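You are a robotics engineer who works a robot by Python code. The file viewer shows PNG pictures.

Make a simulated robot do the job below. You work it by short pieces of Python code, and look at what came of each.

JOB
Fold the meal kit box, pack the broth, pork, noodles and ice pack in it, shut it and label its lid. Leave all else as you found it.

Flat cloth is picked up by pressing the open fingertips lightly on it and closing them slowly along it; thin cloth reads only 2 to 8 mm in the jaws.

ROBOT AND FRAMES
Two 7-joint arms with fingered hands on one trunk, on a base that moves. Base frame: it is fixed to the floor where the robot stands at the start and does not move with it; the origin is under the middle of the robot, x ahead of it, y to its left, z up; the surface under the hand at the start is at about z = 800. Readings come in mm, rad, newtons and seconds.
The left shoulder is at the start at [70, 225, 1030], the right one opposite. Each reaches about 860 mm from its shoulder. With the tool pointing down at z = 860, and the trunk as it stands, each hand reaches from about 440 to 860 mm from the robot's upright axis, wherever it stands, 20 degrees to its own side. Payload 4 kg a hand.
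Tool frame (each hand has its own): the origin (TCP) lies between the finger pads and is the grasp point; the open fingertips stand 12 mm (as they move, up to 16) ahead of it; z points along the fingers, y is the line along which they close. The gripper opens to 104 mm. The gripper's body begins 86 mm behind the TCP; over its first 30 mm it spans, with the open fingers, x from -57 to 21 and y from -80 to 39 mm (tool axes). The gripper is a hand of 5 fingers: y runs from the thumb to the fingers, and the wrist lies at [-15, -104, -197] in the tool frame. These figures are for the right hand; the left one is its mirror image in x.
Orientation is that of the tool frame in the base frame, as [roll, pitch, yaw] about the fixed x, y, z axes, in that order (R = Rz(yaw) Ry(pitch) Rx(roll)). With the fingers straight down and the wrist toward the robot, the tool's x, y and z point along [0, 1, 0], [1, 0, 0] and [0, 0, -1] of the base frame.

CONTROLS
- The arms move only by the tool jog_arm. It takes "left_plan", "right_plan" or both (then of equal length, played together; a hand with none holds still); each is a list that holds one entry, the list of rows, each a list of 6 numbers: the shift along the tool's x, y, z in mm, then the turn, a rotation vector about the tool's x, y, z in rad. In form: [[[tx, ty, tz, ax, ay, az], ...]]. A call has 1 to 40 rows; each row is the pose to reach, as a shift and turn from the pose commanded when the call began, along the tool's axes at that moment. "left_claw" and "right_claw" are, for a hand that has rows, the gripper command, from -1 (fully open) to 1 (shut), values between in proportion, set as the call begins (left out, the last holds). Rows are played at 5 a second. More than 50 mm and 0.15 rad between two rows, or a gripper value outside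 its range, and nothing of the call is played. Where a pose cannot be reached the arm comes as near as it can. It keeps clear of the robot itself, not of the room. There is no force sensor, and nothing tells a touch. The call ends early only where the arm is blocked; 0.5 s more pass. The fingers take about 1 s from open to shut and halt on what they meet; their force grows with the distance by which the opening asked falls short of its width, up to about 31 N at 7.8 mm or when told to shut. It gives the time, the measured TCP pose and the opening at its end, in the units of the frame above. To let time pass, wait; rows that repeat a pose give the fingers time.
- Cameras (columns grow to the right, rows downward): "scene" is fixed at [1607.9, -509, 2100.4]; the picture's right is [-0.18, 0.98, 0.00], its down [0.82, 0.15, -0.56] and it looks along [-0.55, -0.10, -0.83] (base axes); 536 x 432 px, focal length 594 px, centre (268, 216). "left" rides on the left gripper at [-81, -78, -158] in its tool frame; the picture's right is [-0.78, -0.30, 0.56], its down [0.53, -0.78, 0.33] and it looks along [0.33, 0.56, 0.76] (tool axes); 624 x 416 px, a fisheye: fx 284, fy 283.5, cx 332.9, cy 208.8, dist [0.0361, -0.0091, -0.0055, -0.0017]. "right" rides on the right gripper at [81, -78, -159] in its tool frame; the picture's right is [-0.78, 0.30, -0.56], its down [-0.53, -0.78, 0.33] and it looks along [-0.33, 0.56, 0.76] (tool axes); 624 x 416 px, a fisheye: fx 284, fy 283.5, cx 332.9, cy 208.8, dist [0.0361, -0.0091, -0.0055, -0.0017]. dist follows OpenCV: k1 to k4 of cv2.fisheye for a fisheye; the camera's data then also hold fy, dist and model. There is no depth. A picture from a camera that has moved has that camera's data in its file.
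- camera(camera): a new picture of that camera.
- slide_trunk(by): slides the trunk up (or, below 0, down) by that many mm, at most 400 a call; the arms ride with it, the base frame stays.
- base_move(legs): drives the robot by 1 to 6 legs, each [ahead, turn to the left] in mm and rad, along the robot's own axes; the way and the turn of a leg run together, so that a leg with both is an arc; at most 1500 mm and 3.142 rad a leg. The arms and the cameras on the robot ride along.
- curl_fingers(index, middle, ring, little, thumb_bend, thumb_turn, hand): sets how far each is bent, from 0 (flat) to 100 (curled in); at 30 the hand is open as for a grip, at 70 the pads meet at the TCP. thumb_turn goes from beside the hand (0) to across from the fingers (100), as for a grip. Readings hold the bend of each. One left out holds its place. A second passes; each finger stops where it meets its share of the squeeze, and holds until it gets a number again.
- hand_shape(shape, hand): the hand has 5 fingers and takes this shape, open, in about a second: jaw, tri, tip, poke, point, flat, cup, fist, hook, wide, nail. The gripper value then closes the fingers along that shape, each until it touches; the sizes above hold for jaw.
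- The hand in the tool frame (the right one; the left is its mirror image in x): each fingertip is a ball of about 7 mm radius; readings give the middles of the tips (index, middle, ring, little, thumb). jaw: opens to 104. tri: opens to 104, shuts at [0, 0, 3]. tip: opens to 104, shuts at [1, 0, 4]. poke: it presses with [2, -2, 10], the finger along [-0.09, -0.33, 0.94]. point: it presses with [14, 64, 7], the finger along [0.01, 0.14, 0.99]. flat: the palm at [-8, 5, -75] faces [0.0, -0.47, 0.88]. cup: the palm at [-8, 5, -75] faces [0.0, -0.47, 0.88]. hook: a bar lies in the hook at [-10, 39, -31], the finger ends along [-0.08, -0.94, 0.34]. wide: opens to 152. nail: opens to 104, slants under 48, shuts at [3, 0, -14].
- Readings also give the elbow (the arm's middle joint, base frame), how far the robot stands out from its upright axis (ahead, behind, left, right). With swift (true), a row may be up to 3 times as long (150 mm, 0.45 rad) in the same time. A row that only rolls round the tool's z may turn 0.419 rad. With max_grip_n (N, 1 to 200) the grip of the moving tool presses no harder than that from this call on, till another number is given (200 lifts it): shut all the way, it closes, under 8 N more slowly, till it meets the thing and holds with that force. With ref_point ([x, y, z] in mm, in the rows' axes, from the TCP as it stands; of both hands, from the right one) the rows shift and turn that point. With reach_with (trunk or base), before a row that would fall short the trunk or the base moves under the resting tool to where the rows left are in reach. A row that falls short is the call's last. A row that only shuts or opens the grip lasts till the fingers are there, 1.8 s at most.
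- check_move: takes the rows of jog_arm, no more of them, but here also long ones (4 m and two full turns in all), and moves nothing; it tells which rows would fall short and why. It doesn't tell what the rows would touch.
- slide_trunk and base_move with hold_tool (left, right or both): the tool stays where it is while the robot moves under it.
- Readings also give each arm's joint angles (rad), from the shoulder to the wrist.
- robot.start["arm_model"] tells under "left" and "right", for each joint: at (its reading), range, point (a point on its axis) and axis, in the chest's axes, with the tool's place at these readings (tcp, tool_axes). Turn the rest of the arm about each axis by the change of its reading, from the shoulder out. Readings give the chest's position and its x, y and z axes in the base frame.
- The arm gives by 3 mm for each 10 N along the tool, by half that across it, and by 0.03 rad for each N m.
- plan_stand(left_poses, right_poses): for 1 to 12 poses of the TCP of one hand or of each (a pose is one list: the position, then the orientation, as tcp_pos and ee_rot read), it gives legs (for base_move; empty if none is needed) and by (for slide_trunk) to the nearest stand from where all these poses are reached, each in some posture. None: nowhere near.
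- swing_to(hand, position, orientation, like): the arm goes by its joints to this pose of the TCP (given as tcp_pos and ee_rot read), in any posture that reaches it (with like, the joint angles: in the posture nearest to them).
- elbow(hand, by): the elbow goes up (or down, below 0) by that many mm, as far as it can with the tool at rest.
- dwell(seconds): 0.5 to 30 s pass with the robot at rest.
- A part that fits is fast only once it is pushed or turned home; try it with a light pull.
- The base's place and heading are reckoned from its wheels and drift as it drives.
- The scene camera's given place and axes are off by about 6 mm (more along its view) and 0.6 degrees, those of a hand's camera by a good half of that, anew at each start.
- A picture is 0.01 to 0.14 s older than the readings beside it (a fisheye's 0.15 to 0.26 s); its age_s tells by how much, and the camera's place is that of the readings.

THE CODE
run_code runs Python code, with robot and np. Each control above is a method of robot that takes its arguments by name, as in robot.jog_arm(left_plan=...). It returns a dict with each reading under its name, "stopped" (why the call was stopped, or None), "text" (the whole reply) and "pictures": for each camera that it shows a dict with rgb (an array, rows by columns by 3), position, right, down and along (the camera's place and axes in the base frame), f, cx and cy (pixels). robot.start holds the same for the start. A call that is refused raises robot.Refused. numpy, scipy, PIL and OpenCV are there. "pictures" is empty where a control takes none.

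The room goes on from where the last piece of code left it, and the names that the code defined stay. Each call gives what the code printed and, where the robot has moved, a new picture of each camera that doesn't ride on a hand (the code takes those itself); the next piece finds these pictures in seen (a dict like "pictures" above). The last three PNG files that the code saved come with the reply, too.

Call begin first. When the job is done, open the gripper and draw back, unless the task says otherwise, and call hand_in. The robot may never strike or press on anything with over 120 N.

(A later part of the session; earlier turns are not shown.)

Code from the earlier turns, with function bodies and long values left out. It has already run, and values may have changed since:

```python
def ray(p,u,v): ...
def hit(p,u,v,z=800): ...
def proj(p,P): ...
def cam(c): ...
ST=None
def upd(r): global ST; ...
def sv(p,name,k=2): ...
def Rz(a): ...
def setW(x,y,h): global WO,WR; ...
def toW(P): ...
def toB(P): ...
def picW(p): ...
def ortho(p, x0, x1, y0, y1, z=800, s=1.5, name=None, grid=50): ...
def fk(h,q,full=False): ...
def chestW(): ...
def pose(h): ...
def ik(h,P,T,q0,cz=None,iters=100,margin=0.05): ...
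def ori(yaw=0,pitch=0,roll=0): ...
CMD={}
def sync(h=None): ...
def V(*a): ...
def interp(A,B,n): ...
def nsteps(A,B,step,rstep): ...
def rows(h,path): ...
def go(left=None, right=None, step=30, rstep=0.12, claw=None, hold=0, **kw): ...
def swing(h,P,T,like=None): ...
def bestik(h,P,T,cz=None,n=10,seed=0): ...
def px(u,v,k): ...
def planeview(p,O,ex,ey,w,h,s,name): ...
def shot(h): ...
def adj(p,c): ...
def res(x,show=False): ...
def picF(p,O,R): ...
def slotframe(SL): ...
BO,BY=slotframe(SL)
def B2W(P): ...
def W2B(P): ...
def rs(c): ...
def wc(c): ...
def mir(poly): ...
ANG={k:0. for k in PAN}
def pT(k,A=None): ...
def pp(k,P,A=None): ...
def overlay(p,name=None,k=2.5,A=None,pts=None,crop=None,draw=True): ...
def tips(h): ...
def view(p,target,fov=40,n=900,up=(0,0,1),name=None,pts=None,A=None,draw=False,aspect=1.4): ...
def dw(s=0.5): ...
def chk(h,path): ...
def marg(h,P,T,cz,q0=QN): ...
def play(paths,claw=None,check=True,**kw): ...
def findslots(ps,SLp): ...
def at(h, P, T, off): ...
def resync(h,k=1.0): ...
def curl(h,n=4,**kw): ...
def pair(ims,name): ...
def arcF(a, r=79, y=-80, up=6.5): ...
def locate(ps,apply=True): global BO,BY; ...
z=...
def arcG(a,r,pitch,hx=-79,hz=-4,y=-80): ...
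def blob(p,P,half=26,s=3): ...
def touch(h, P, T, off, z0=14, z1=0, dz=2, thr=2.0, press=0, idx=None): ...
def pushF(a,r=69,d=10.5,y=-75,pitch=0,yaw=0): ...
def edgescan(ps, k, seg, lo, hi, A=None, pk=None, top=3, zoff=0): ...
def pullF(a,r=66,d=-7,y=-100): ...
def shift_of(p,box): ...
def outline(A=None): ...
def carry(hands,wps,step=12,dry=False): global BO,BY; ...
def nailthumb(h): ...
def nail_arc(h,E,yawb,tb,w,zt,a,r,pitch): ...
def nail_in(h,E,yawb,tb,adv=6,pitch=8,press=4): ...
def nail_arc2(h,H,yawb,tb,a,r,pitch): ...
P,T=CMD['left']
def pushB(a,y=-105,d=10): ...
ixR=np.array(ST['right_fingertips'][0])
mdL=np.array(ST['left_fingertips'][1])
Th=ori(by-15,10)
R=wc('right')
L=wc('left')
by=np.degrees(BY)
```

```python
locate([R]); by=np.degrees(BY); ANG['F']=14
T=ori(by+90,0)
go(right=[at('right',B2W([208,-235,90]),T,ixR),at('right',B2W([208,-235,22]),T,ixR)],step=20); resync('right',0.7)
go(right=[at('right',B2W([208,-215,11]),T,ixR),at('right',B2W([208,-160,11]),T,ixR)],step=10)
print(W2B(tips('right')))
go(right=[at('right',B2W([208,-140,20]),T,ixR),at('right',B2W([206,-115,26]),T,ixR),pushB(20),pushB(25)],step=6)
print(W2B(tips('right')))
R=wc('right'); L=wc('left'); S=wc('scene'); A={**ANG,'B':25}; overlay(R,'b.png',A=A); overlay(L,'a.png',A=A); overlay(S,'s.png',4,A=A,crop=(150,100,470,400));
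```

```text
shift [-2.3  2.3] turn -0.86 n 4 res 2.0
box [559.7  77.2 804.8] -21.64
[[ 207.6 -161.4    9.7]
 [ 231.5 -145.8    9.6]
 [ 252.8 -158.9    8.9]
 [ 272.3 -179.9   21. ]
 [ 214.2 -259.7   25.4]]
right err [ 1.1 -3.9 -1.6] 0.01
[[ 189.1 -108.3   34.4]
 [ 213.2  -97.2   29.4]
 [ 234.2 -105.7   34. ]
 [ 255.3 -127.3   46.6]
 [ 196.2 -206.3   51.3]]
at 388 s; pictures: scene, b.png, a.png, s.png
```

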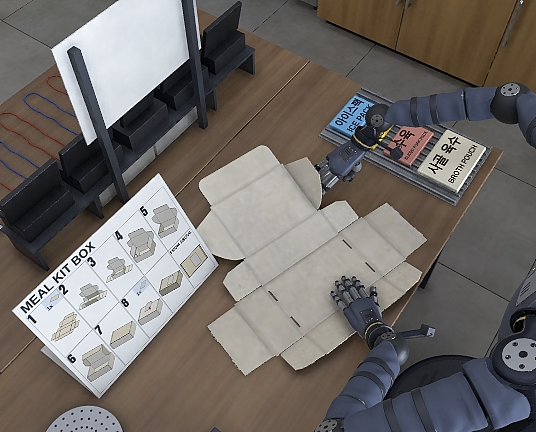

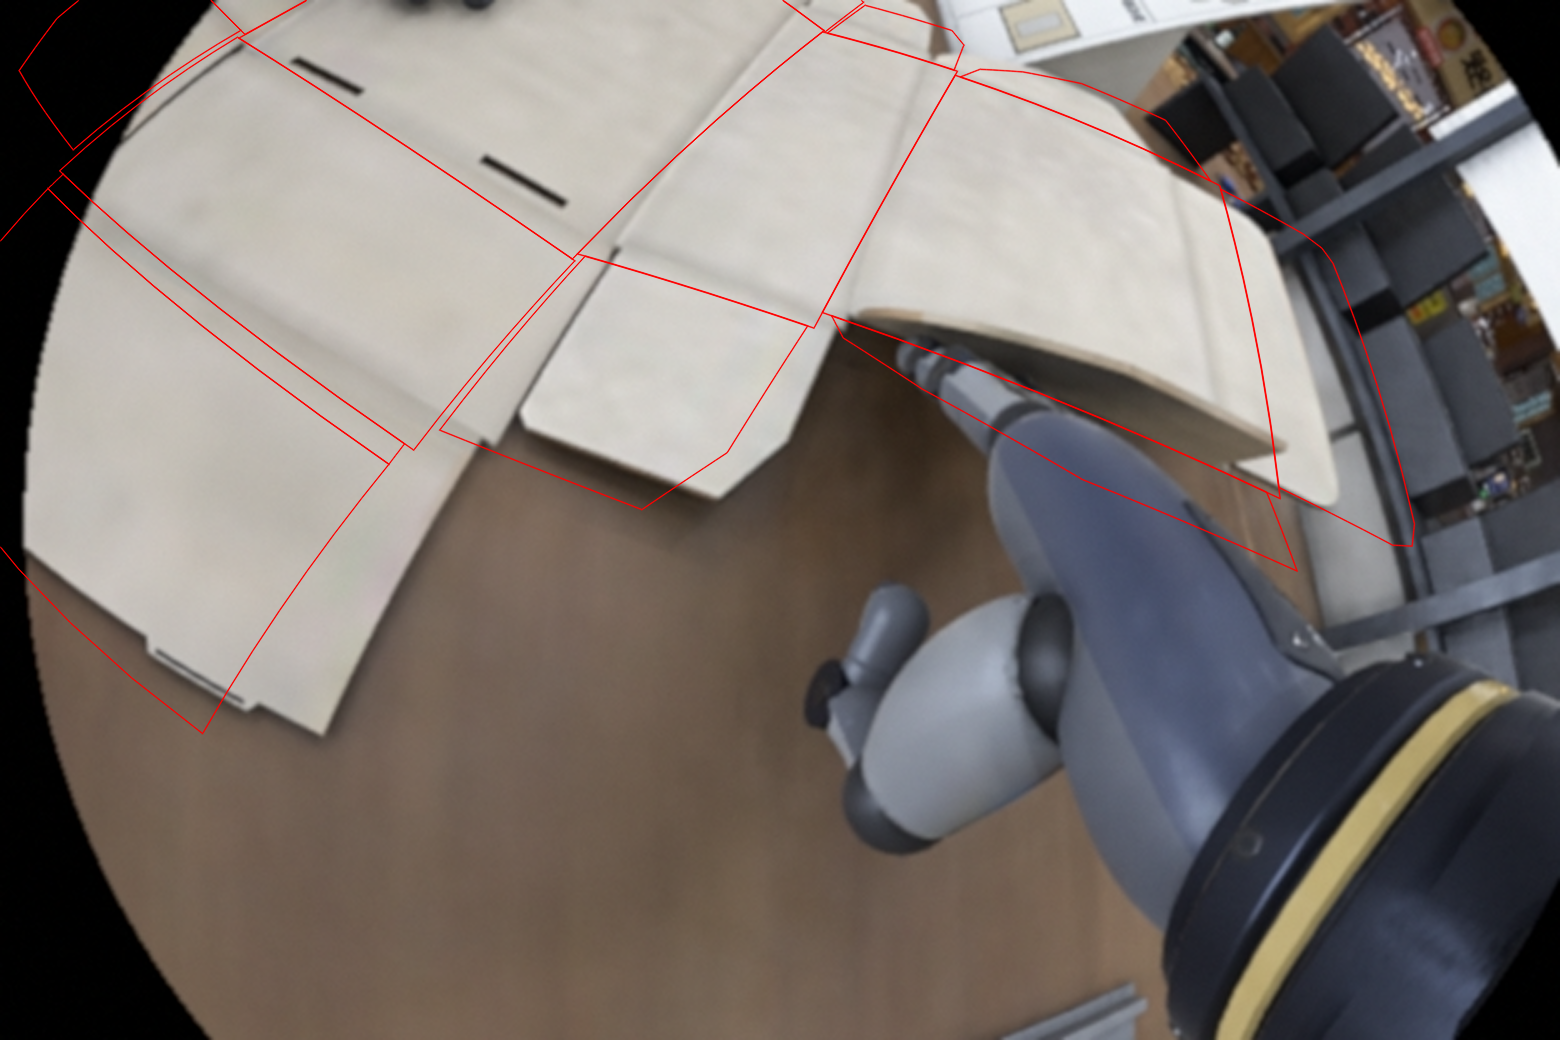

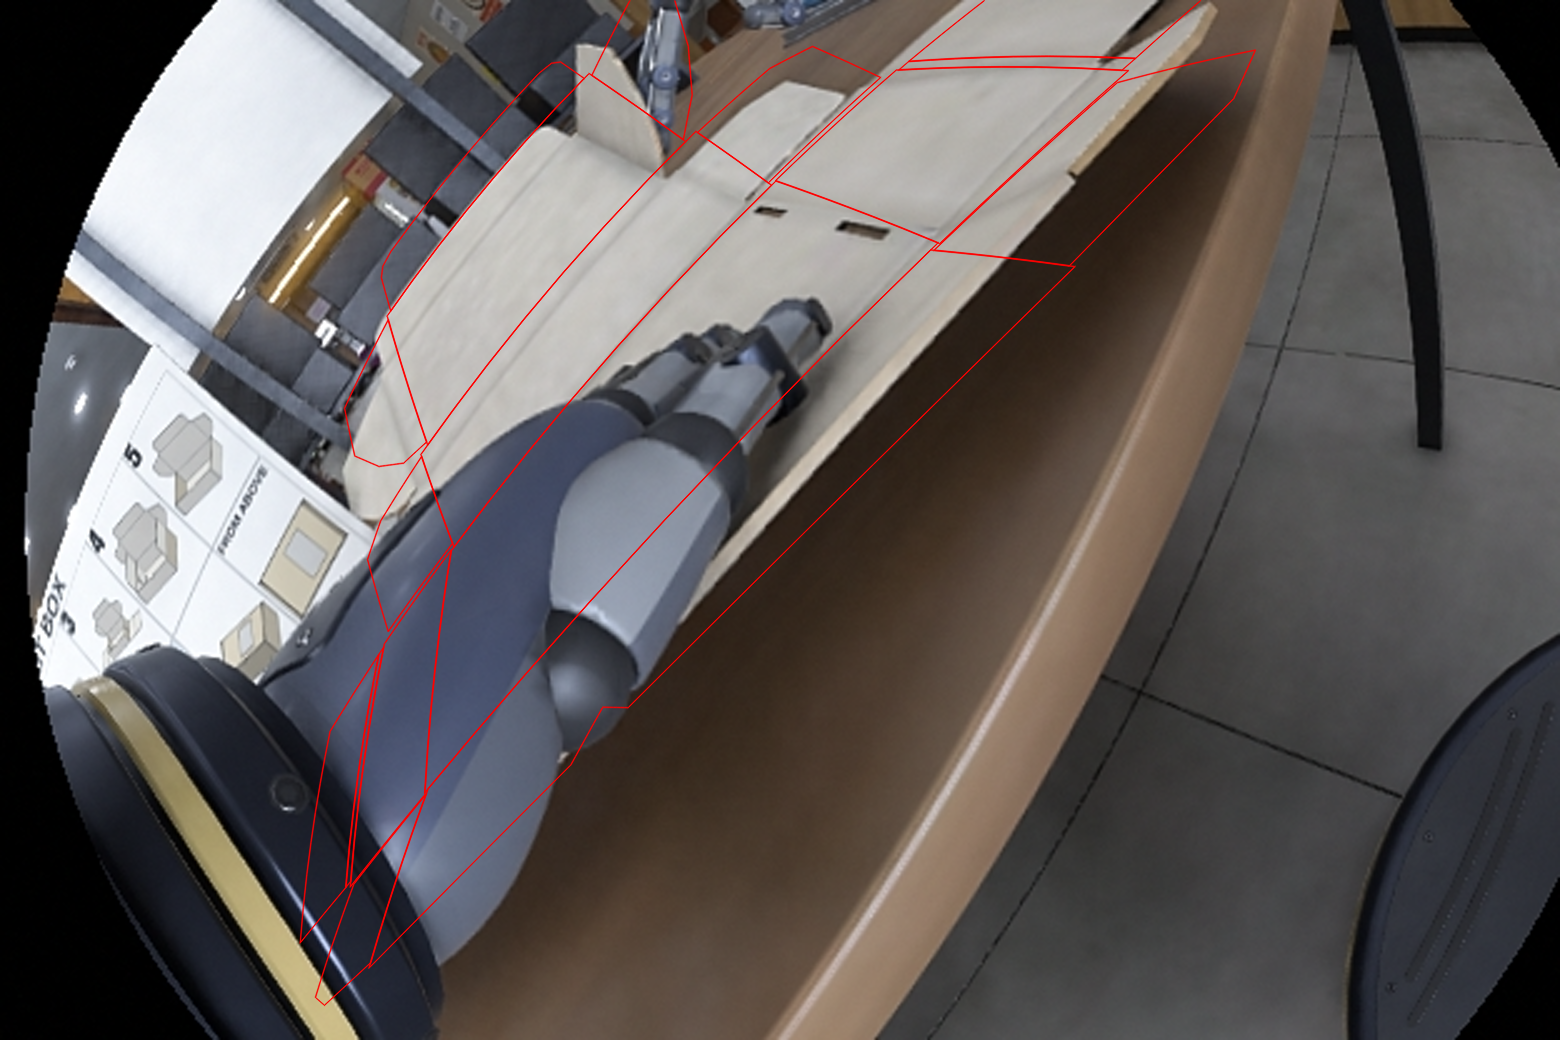

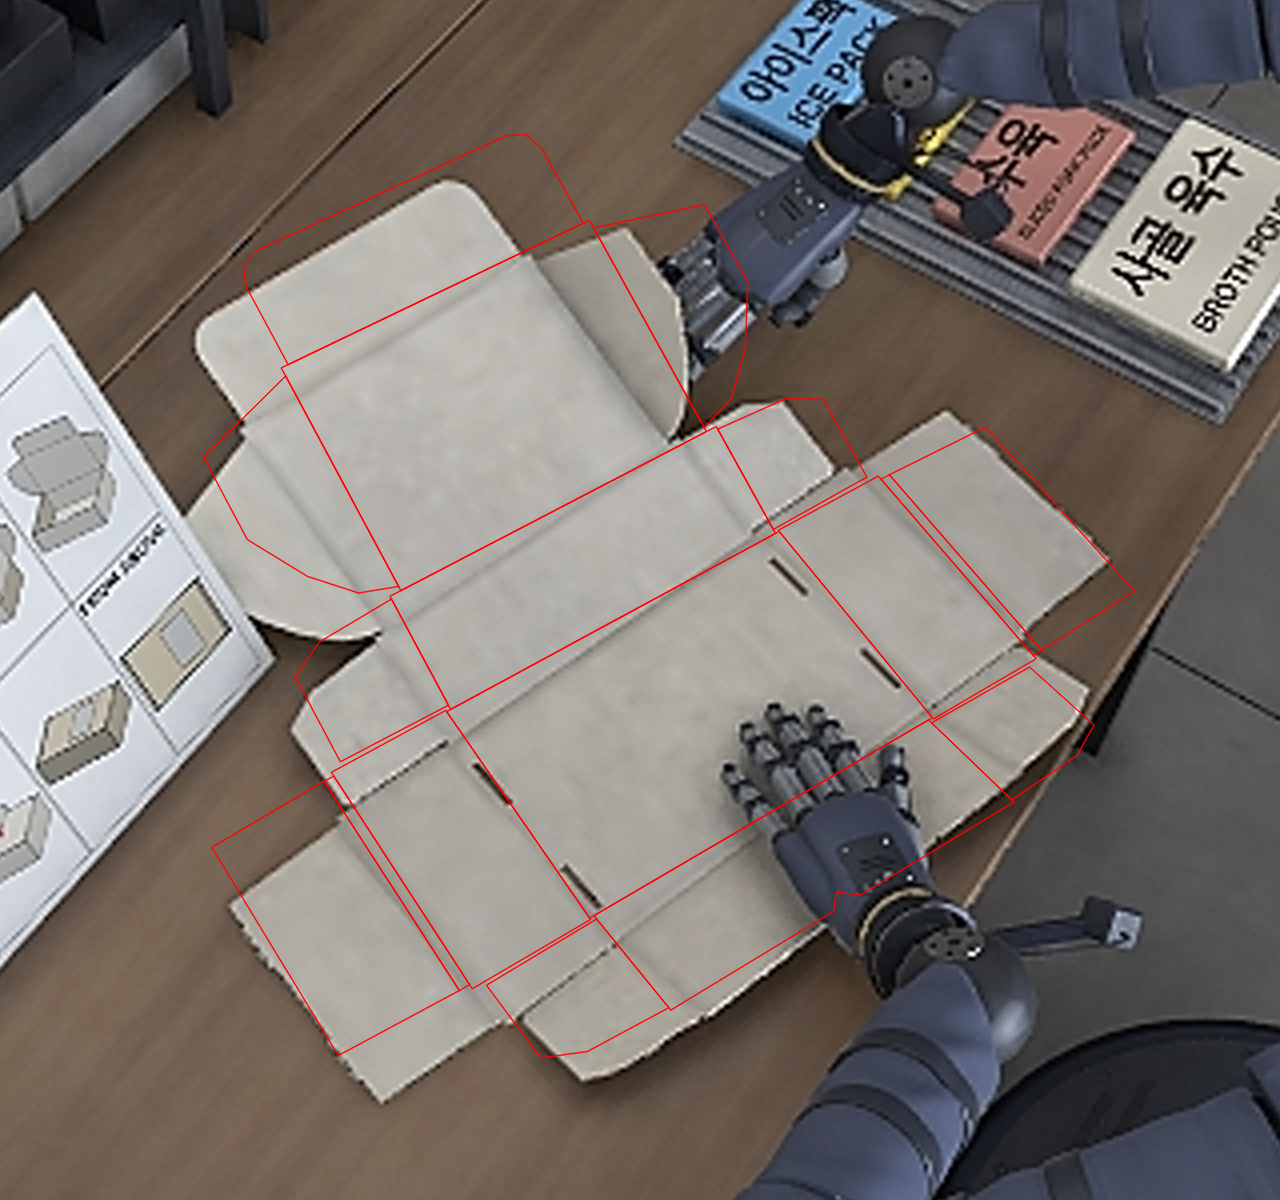

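```python
P,T=CMD['right']; go(right=[(P+Rz(BY)@V(5,-25,-8),T),(P+Rz(BY)@V(0,-70,-5),T),(P+Rz(BY)@V(-20,-110,50),T)],step=10); dw(1)
R=wc('right'); L=wc('left'); S=wc('scene'); locate([R]); locate([R]); by=np.degrees(BY)
edgescan([R],'lid',[(325,-110),(325,110)],-5,30,pk='B'); edgescan([R],'tuck',[(401,-90),(401,90)],-5,30,pk='B'); edgescan([R],'eBR',[(86,-204),(146,-204),(158,-180),(161,-130)],-5,30,pk='B')
print('card',shift_of(S,(60,230,190,350)))
A={**ANG,'B':10,'wR':40,'F':24}; overlay(R,'b.png',A=A); overlay(L,'a.png',A=A); overlay(S,'s.png',4,A=A,crop=(150,100,470,400));
```

```text
shift [-6.1  7.2] turn 6.1 n 2 res 0.6
box [556.7  86.1 804.8] -15.54
shift [-0.  0.] turn 0.0 n 2 res 0.6
box [556.7  86.1 804.8] -15.54
lid [(13.5, 8.3), (25.5, 5.9), (2.0, 4.5)]
tuck [(1.5, 13.8), (24.0, 10.5), (15.5, 7.2)]
eBR [(1.5, 15.0), (28.5, 4.7), (22.0, 4.6)]
card [-0.5  1.6]
at 393 s; pictures: scene, b.png, a.png, s.png
```

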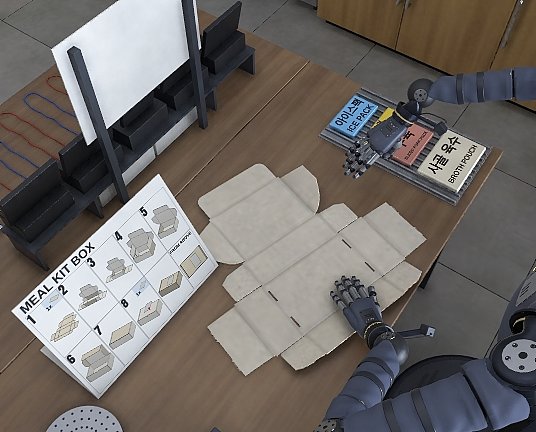

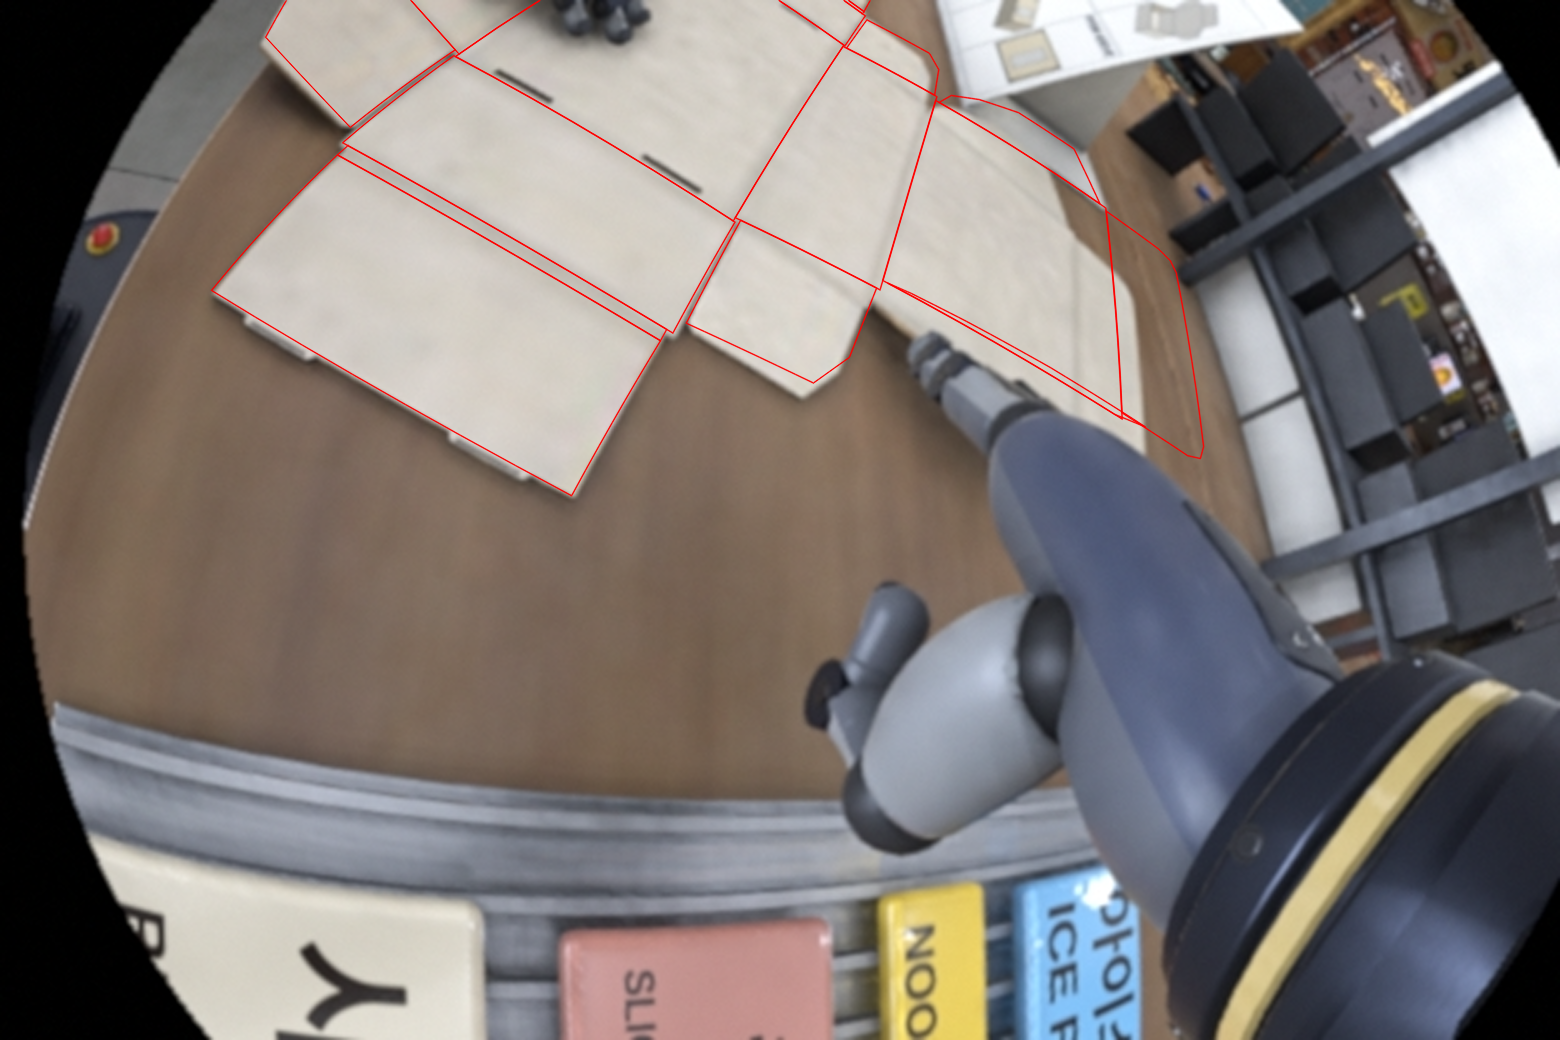

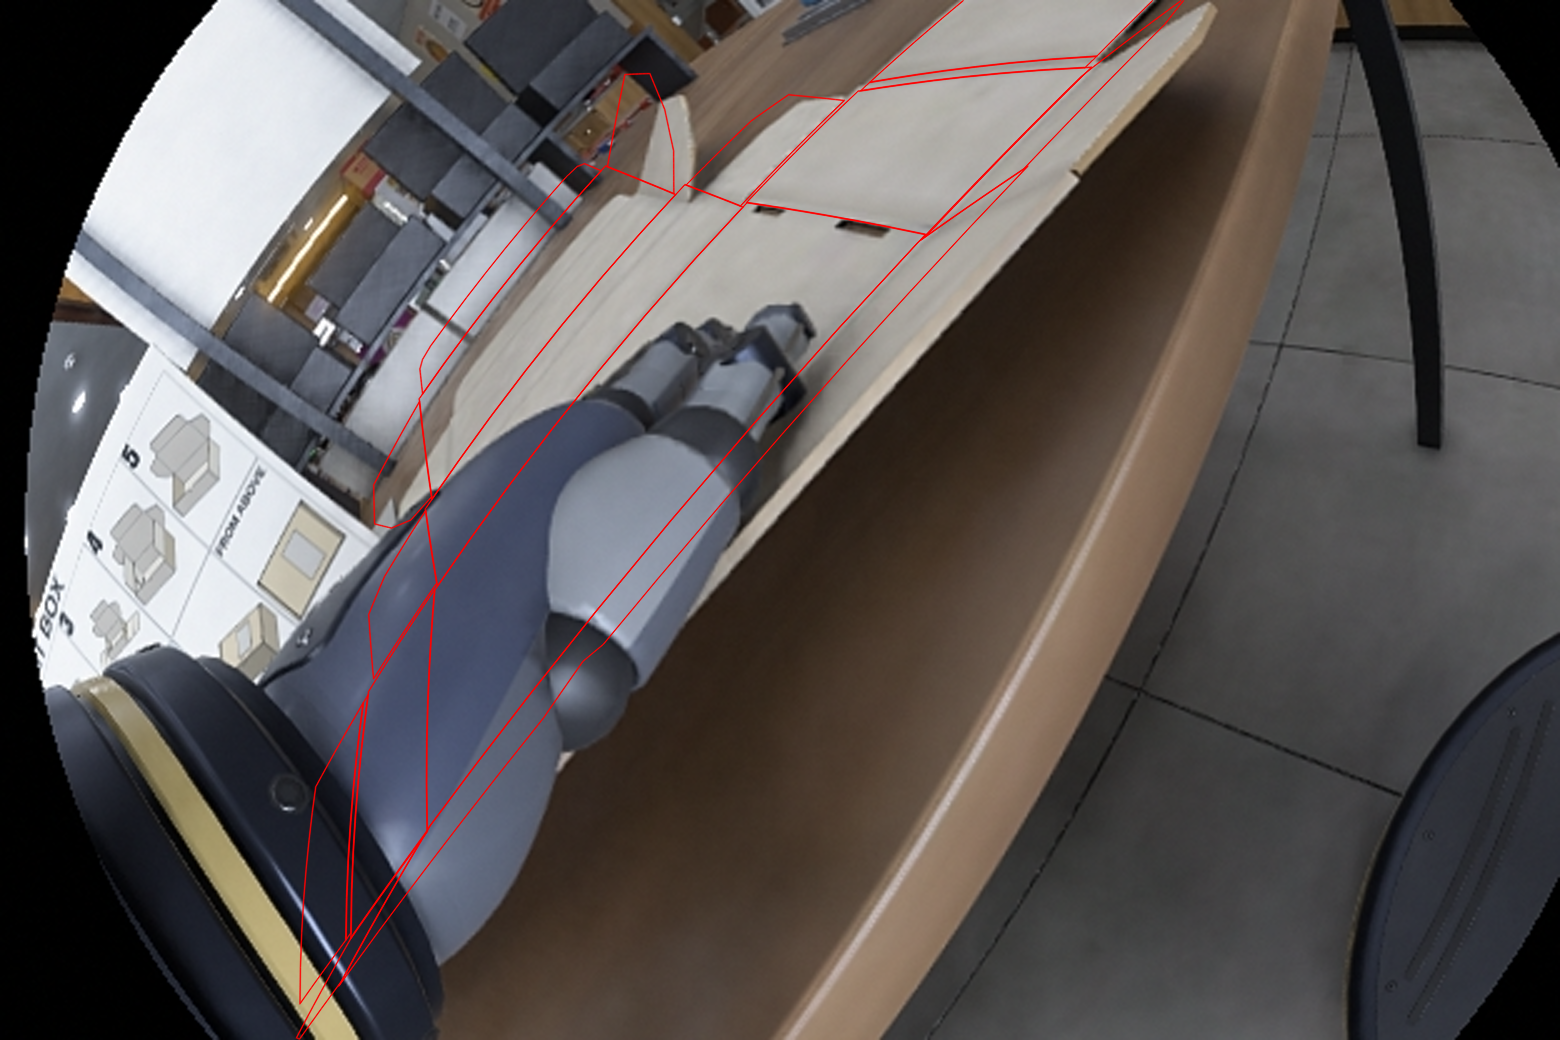

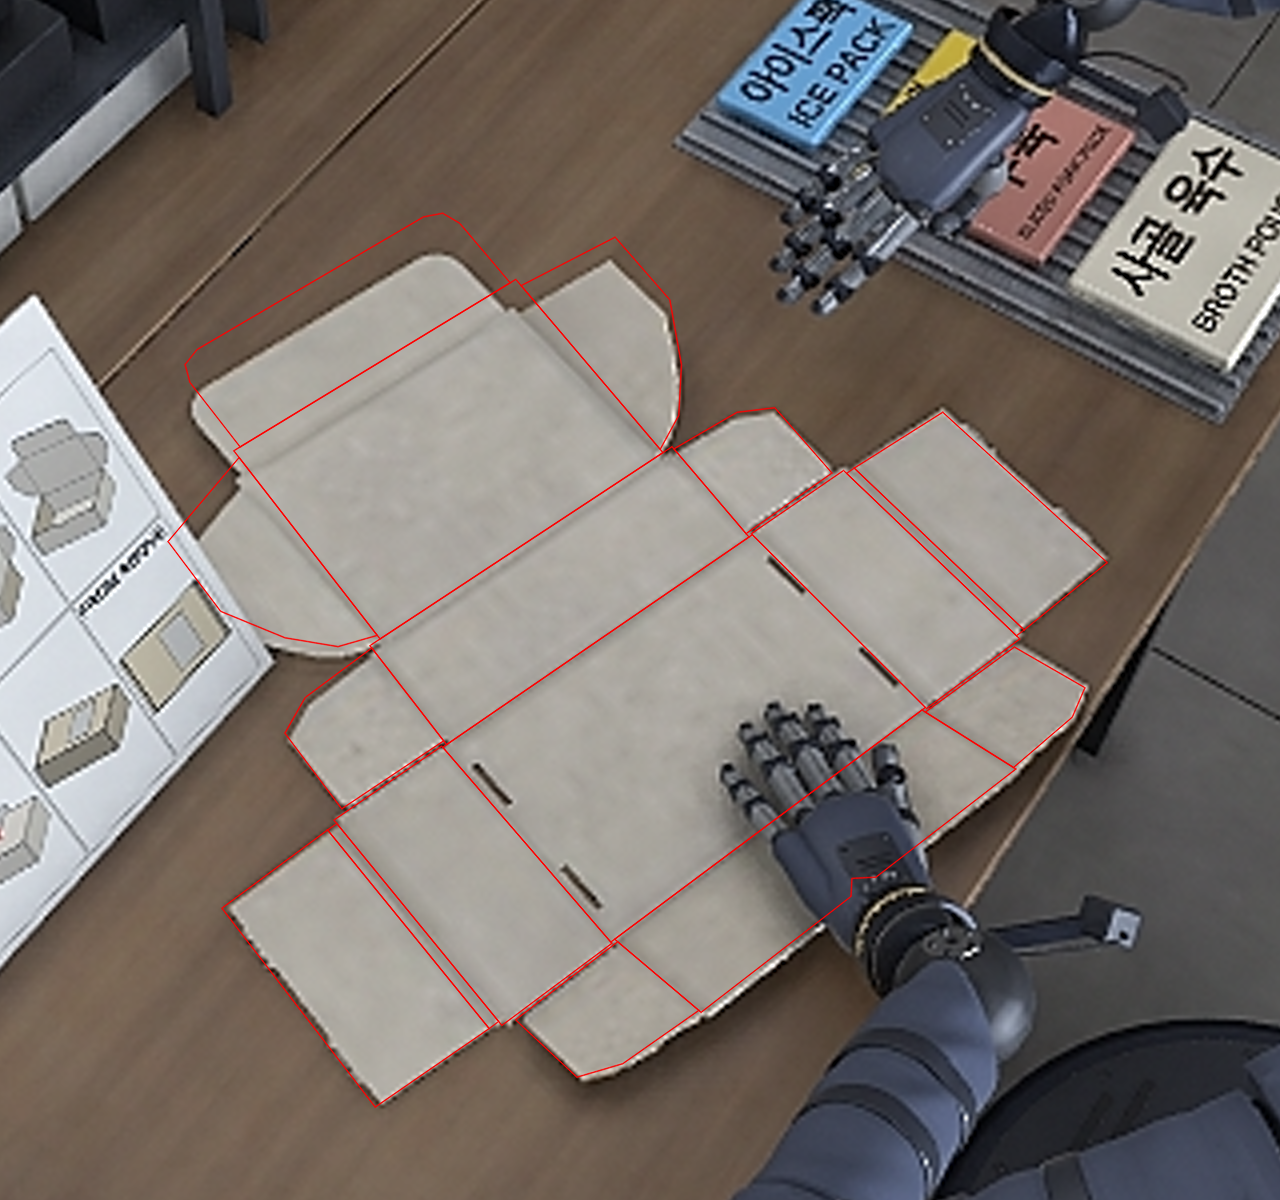

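```python
ANG.update(F=24,B=0,wR=38)
P,T=CMD['left']; go(left=[(P+V(0,0,60),T),(V(560,280,950),ori(-60,0))])
upd(robot.hand_shape(shape='jaw',hand='left')); dw(1.5)
L=wc('left'); locate([L,R]); by=np.degrees(BY)
ft=np.array(ST['left_fingertips']); fL=(ft[0]+ft[1])/2; print(ft)
T=ori(by-90,-5)
go(left=[at('left',B2W([108,222,70]),T,fL),at('left',B2W([108,222,18]),T,fL)],step=20); resync('left',0.7)
for z in [7,4,2]:
    go(left=at('left',B2W([108,222,z]),T,fL),hold=1); t=W2B(tips('left')); print(z,t[:,2])
    if t[:2,2].mean()-z>1.0: break
go(left=at('left',B2W([108,180,z]),T,fL),step=6)
L=wc('left'); R=wc('right'); BO=B2W([0,-28,0]); locate([L,R]); overlay(L,'a.png'); overlay(wc('scene'),'s.png',4,crop=(150,100,470,400));
```

```text
shift [-1.4 -1.9] turn 0.15 n 6 res 2.0
box [554.9  84.7 804.8] -15.39
[[ -5.5  59.    2.9]
 [ 10.9  58.6   3.6]
 [ 27.8  59.4   0.2]
 [ 42.9  57.7 -19.5]
 [  0.2 -60.2   1.9]]
Traceback (most recent call last):
  File "code57", line 7, in <module>
    go(left=[at('left',B2W([108,222,70]),T,fL),at('left',B2W([108,222,18]),T,fL)],step=20); resync('left',0.7)
    ~~^^^^^^^^^^^^^^^^^^^^^^^^^^^^^^^^^^^^^^^^^^^^^^^^^^^^^^^^^^^^^^^^^^^^^^^^^^^^^^^^^^^^
  File "code9", line 53, in go
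    return play(paths,claw,**kw)
  File "code21", line 7, in play
    if 'fall short' in t: raise RuntimeError(t)
                          ^^^^^^^^^^^^^^^^^^^^^
RuntimeError: left hand would fall short: row 8, 9, 10, 11, 12, 13 (row 8: the arm is stretched; short by 3.0 mm and 0.017 rad; no clear posture reaches the last pose from here; it does with the base 100.0 mm ahead and 0.0 to the left and the trunk moved by -150.0; with reach_with the robot looks for a place from which the rows are in reach)
left fingertips at the last pose, as now bent (base frame): [[952.0, -722.0, 822.0], [941.0, -734.0, 821.0], [928.0, -745.0, 825.0], [918.0, -757.0, 845.0], [1034.0, -808.0, 834.0]]
at 398 s; pictures: scene
```

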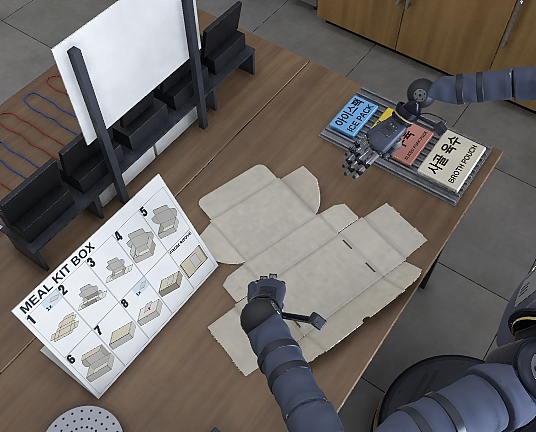

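```python
fL=np.array(ST['left_fingertips'][0]); T=ori(by-10,-8)
go(left=[at('left',B2W([108,220,70]),T,fL),at('left',B2W([108,220,18]),T,fL)],step=20); resync('left',0.7)
for z in [7,4,2]:
    go(left=at('left',B2W([108,220,z]),T,fL),hold=1); t=W2B(tips('left')); print(z,t[:,2])
    if t[:2,2].mean()-z>1.0: break
go(left=at('left',B2W([108,180,z]),T,fL),step=6)
L=wc('left'); R=wc('right'); BO=B2W([0,-26,0]); locate([L,R]); overlay(L,'a.png'); overlay(wc('scene'),'s.png',4,crop=(150,100,470,400));
```

```text
7 [ 5.1  4.5  8.5 27.4 22.9]
4 [ 4.   3.4  7.4 26.4 21.6]
2 [ 4.5  4.1  7.9 27.  20.7]
shift [-3.7 16.9] turn 0.26 n 4 res 4.1
box [548.9  76.9 804.8] -15.13
at 405 s; pictures: scene, a.png, s.png
```

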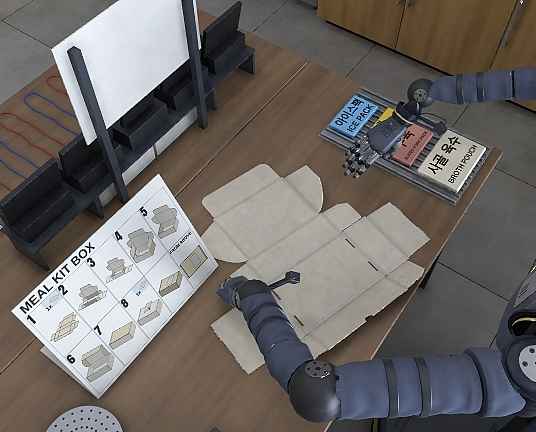

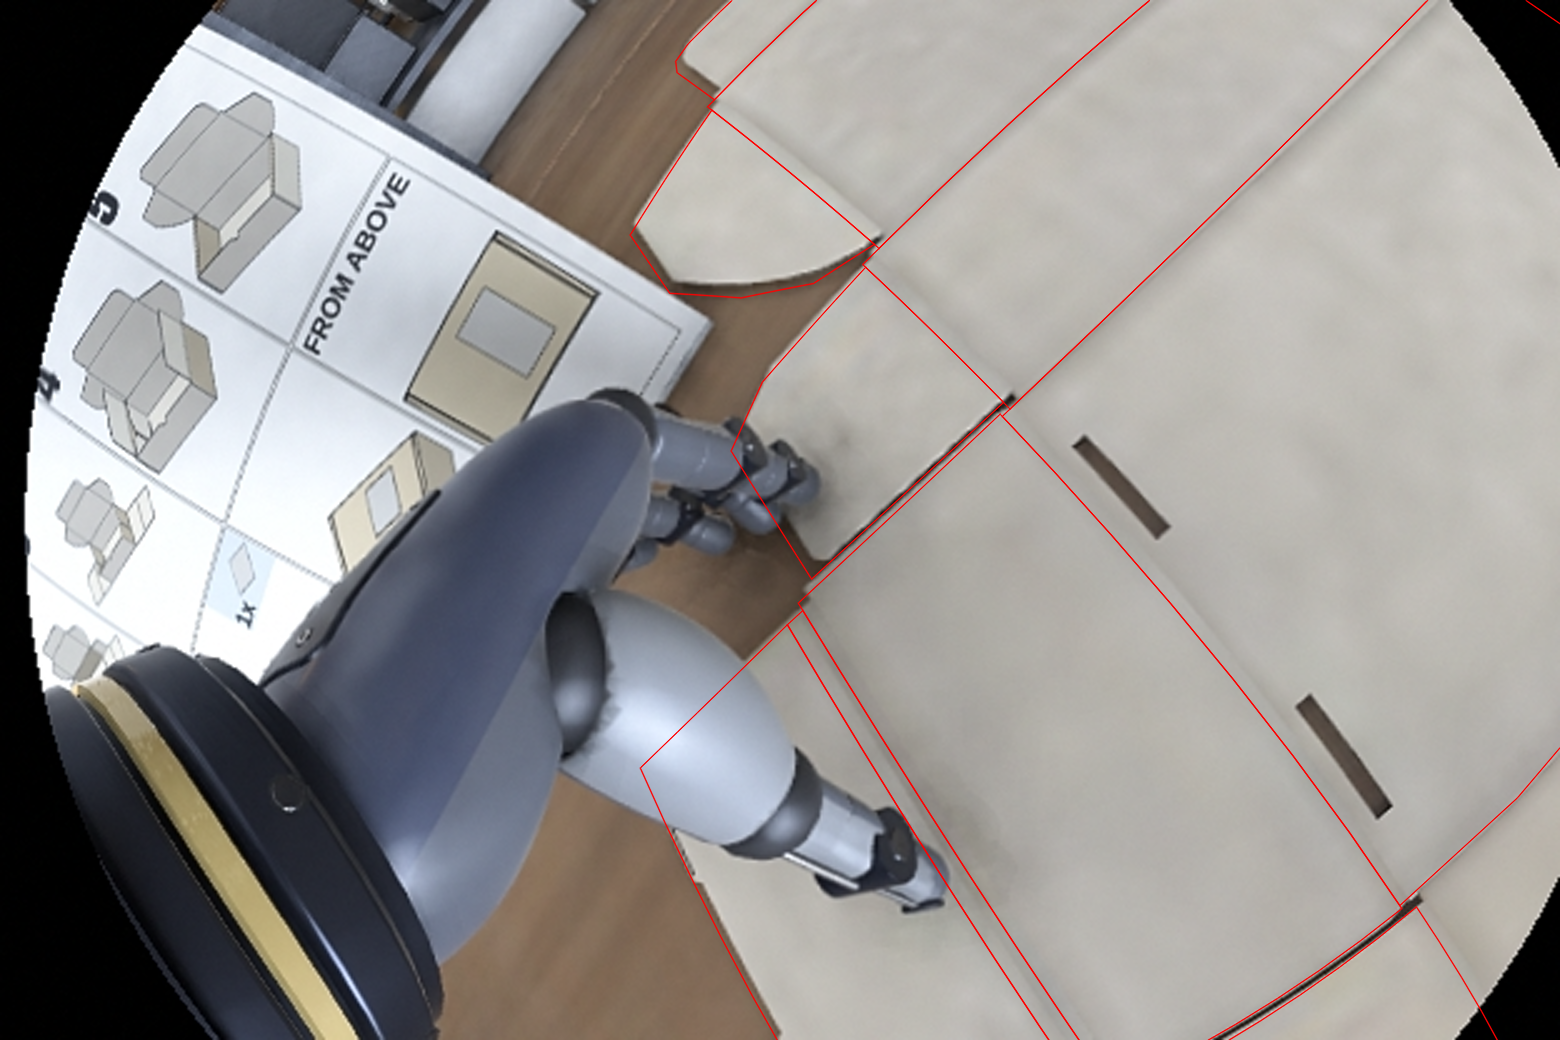

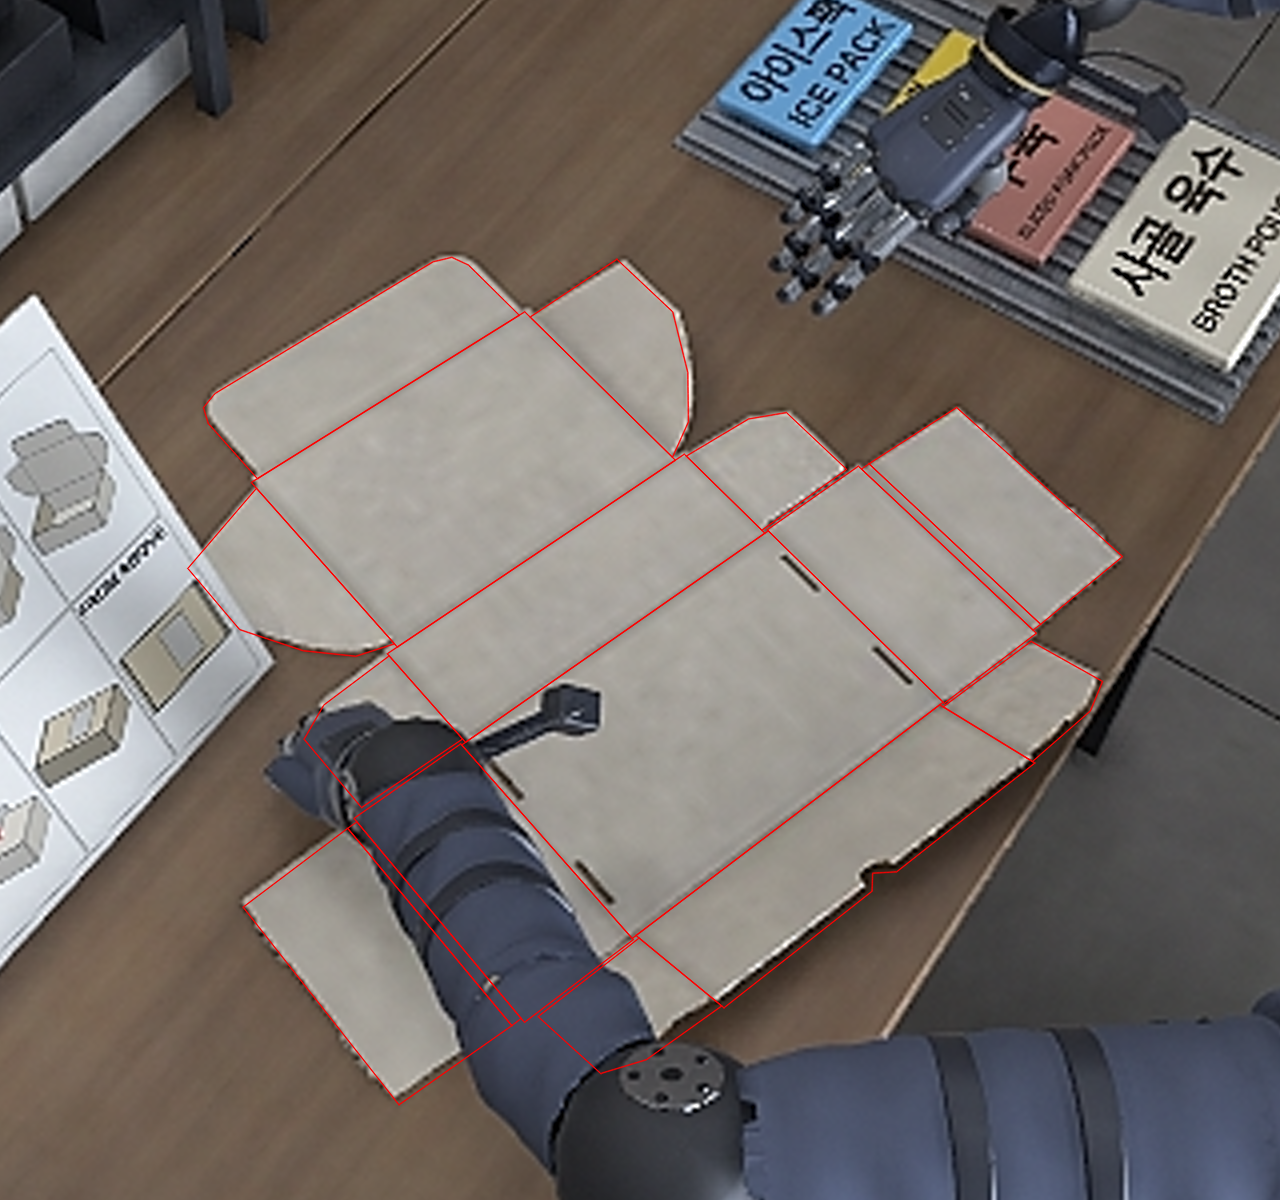

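```python
P,T=CMD['left']; go(left=[(P+V(0,0,60),T),(V(600,200,930),ori(-60,0))])
upd(robot.hand_shape(shape='wide',hand='left')); 
P,T=CMD['right']; go(right=(P+V(0,30,70),T)); upd(robot.hand_shape(shape='jaw',hand='right')); dw(1.5)
L=wc('left'); R=wc('right'); locate([L,R]); by=np.degrees(BY)
ft=np.array(ST['left_fingertips']); mid=(ft[1]+ft[4])/2
def holdwide(x=20,y=5,z=-1,h='left',yaw=-90):
    T=ori(np.degrees(BY)+yaw,0); ft=np.array(ST[h+'_fingertips']); m=(ft[1]+ft[4])/2
    go(**{h:[at(h,B2W([x,y,110]),T,m),at(h,B2W([x,y,22]),T,m)]}); resync(h,0.7)
    go(**{h:at(h,B2W([x,y,z]),T,m)},step=6,hold=1)
holdwide()
T=ori(by+90,0)
go(right=[(B2W([245,-146,110]),T),(B2W([245,-146,30]),T)],step=20); resync('right',0.7)
go(right=[(B2W([245,-135,40]),T)],step=5)
go(right=[(B2W([245,-130,48]),T)],step=3,claw={'right':1},hold=10)
print(ST['right_grip_width'],W2B(tips('right')))
L=wc('left'); R=wc('right'); locate([L,R]); overlay(R,'a.png',A={**ANG,'wR':78}); overlay(L,'b.png',A={**ANG,'wR':78});
```

```text
right err [-3.1  1.1 -0.8] 0.004
shift [2.1 0.8] turn -0.57 n 7 res 3.8
box [551.1  77.1 804.8] -15.71
left err [1.7 0.  4.3] 0.012
Traceback (most recent call last):
  File "code59", line 12, in <module>
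    go(right=[(B2W([245,-146,110]),T),(B2W([245,-146,30]),T)],step=20); resync('right',0.7)
    ~~^^^^^^^^^^^^^^^^^^^^^^^^^^^^^^^^^^^^^^^^^^^^^^^^^^^^^^^^^^^^^^^^
  File "code9", line 53, in go
    return play(paths,claw,**kw)
  File "code21", line 7, in play
    if 'fall short' in t: raise RuntimeError(t)
                          ^^^^^^^^^^^^^^^^^^^^^
RuntimeError: right hand would fall short: row 14 (row 14: the arm is stretched; short by 10.0 mm and 0.0 rad; the last pose is in reach with the trunk moved by -50.0 mm; with reach_with the robot looks for a place from which the rows are in reach)
right fingertips at the last pose, as now bent (base frame): [[625.0, -598.0, 830.0], [616.0, -613.0, 830.0], [606.0, -625.0, 834.0], [593.0, -635.0, 853.0], [539.0, -524.0, 832.0]]
at 416 s; pictures: scene
```

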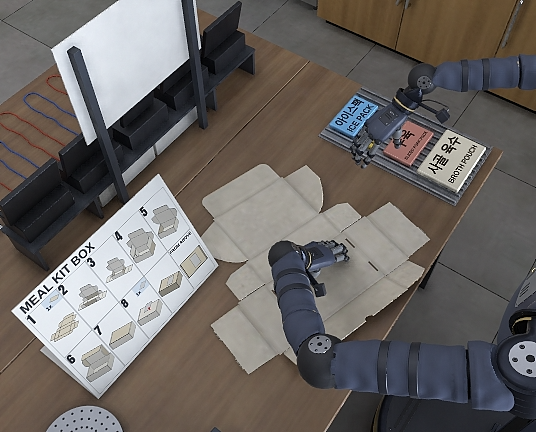

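```python
P,T=CMD['left']; go(left=(P+V(0,0,100),T))
upd(robot.base_move(legs=[[55,0]])); sync(); print(toW([*ST['robot x, y, heading'][:2],0]),ST['chest position'])
L=wc('left'); R=wc('right'); locate([L,R]); by=np.degrees(BY)
holdwide(z=-2)
T=ori(by+90,0)
go(right=[(B2W([240,-146,110]),T),(B2W([240,-146,30]),T)],step=20); resync('right',0.7)
go(right=[(B2W([240,-135,40]),T)],step=5)
go(right=[(B2W([240,-130,48]),T)],step=3,claw={'right':1},hold=10)
print(ST['right_grip_width'],W2B(tips('right')))
L=wc('left'); R=wc('right'); overlay(R,'a.png',A={**ANG,'wR':78}); overlay(L,'b.png',A={**ANG,'wR':78});
```

```text
[95.3 -0.5  0. ] [1004.1, -51.0, 1202.5]
shift [-2.2  1.1] turn 0.21 n 7 res 4.4
box [549.3  78.8 804.8] -15.5
left err [-5.3 -0.9  1.7] 0.005
left err [ 1.3 -0.2  5.1] 0.015
right err [-1.3 -1.1  5.1] 0.005
67.8 [[ 232.9  -78.2   42.6]
 [ 249.8 -122.7   43.5]
 [ 267.4 -119.3   47.7]
 [ 283.5  -72.8   66.3]
 [ 239.3 -182.8   44.8]]
at 430 s; pictures: scene, a.png, b.png
```

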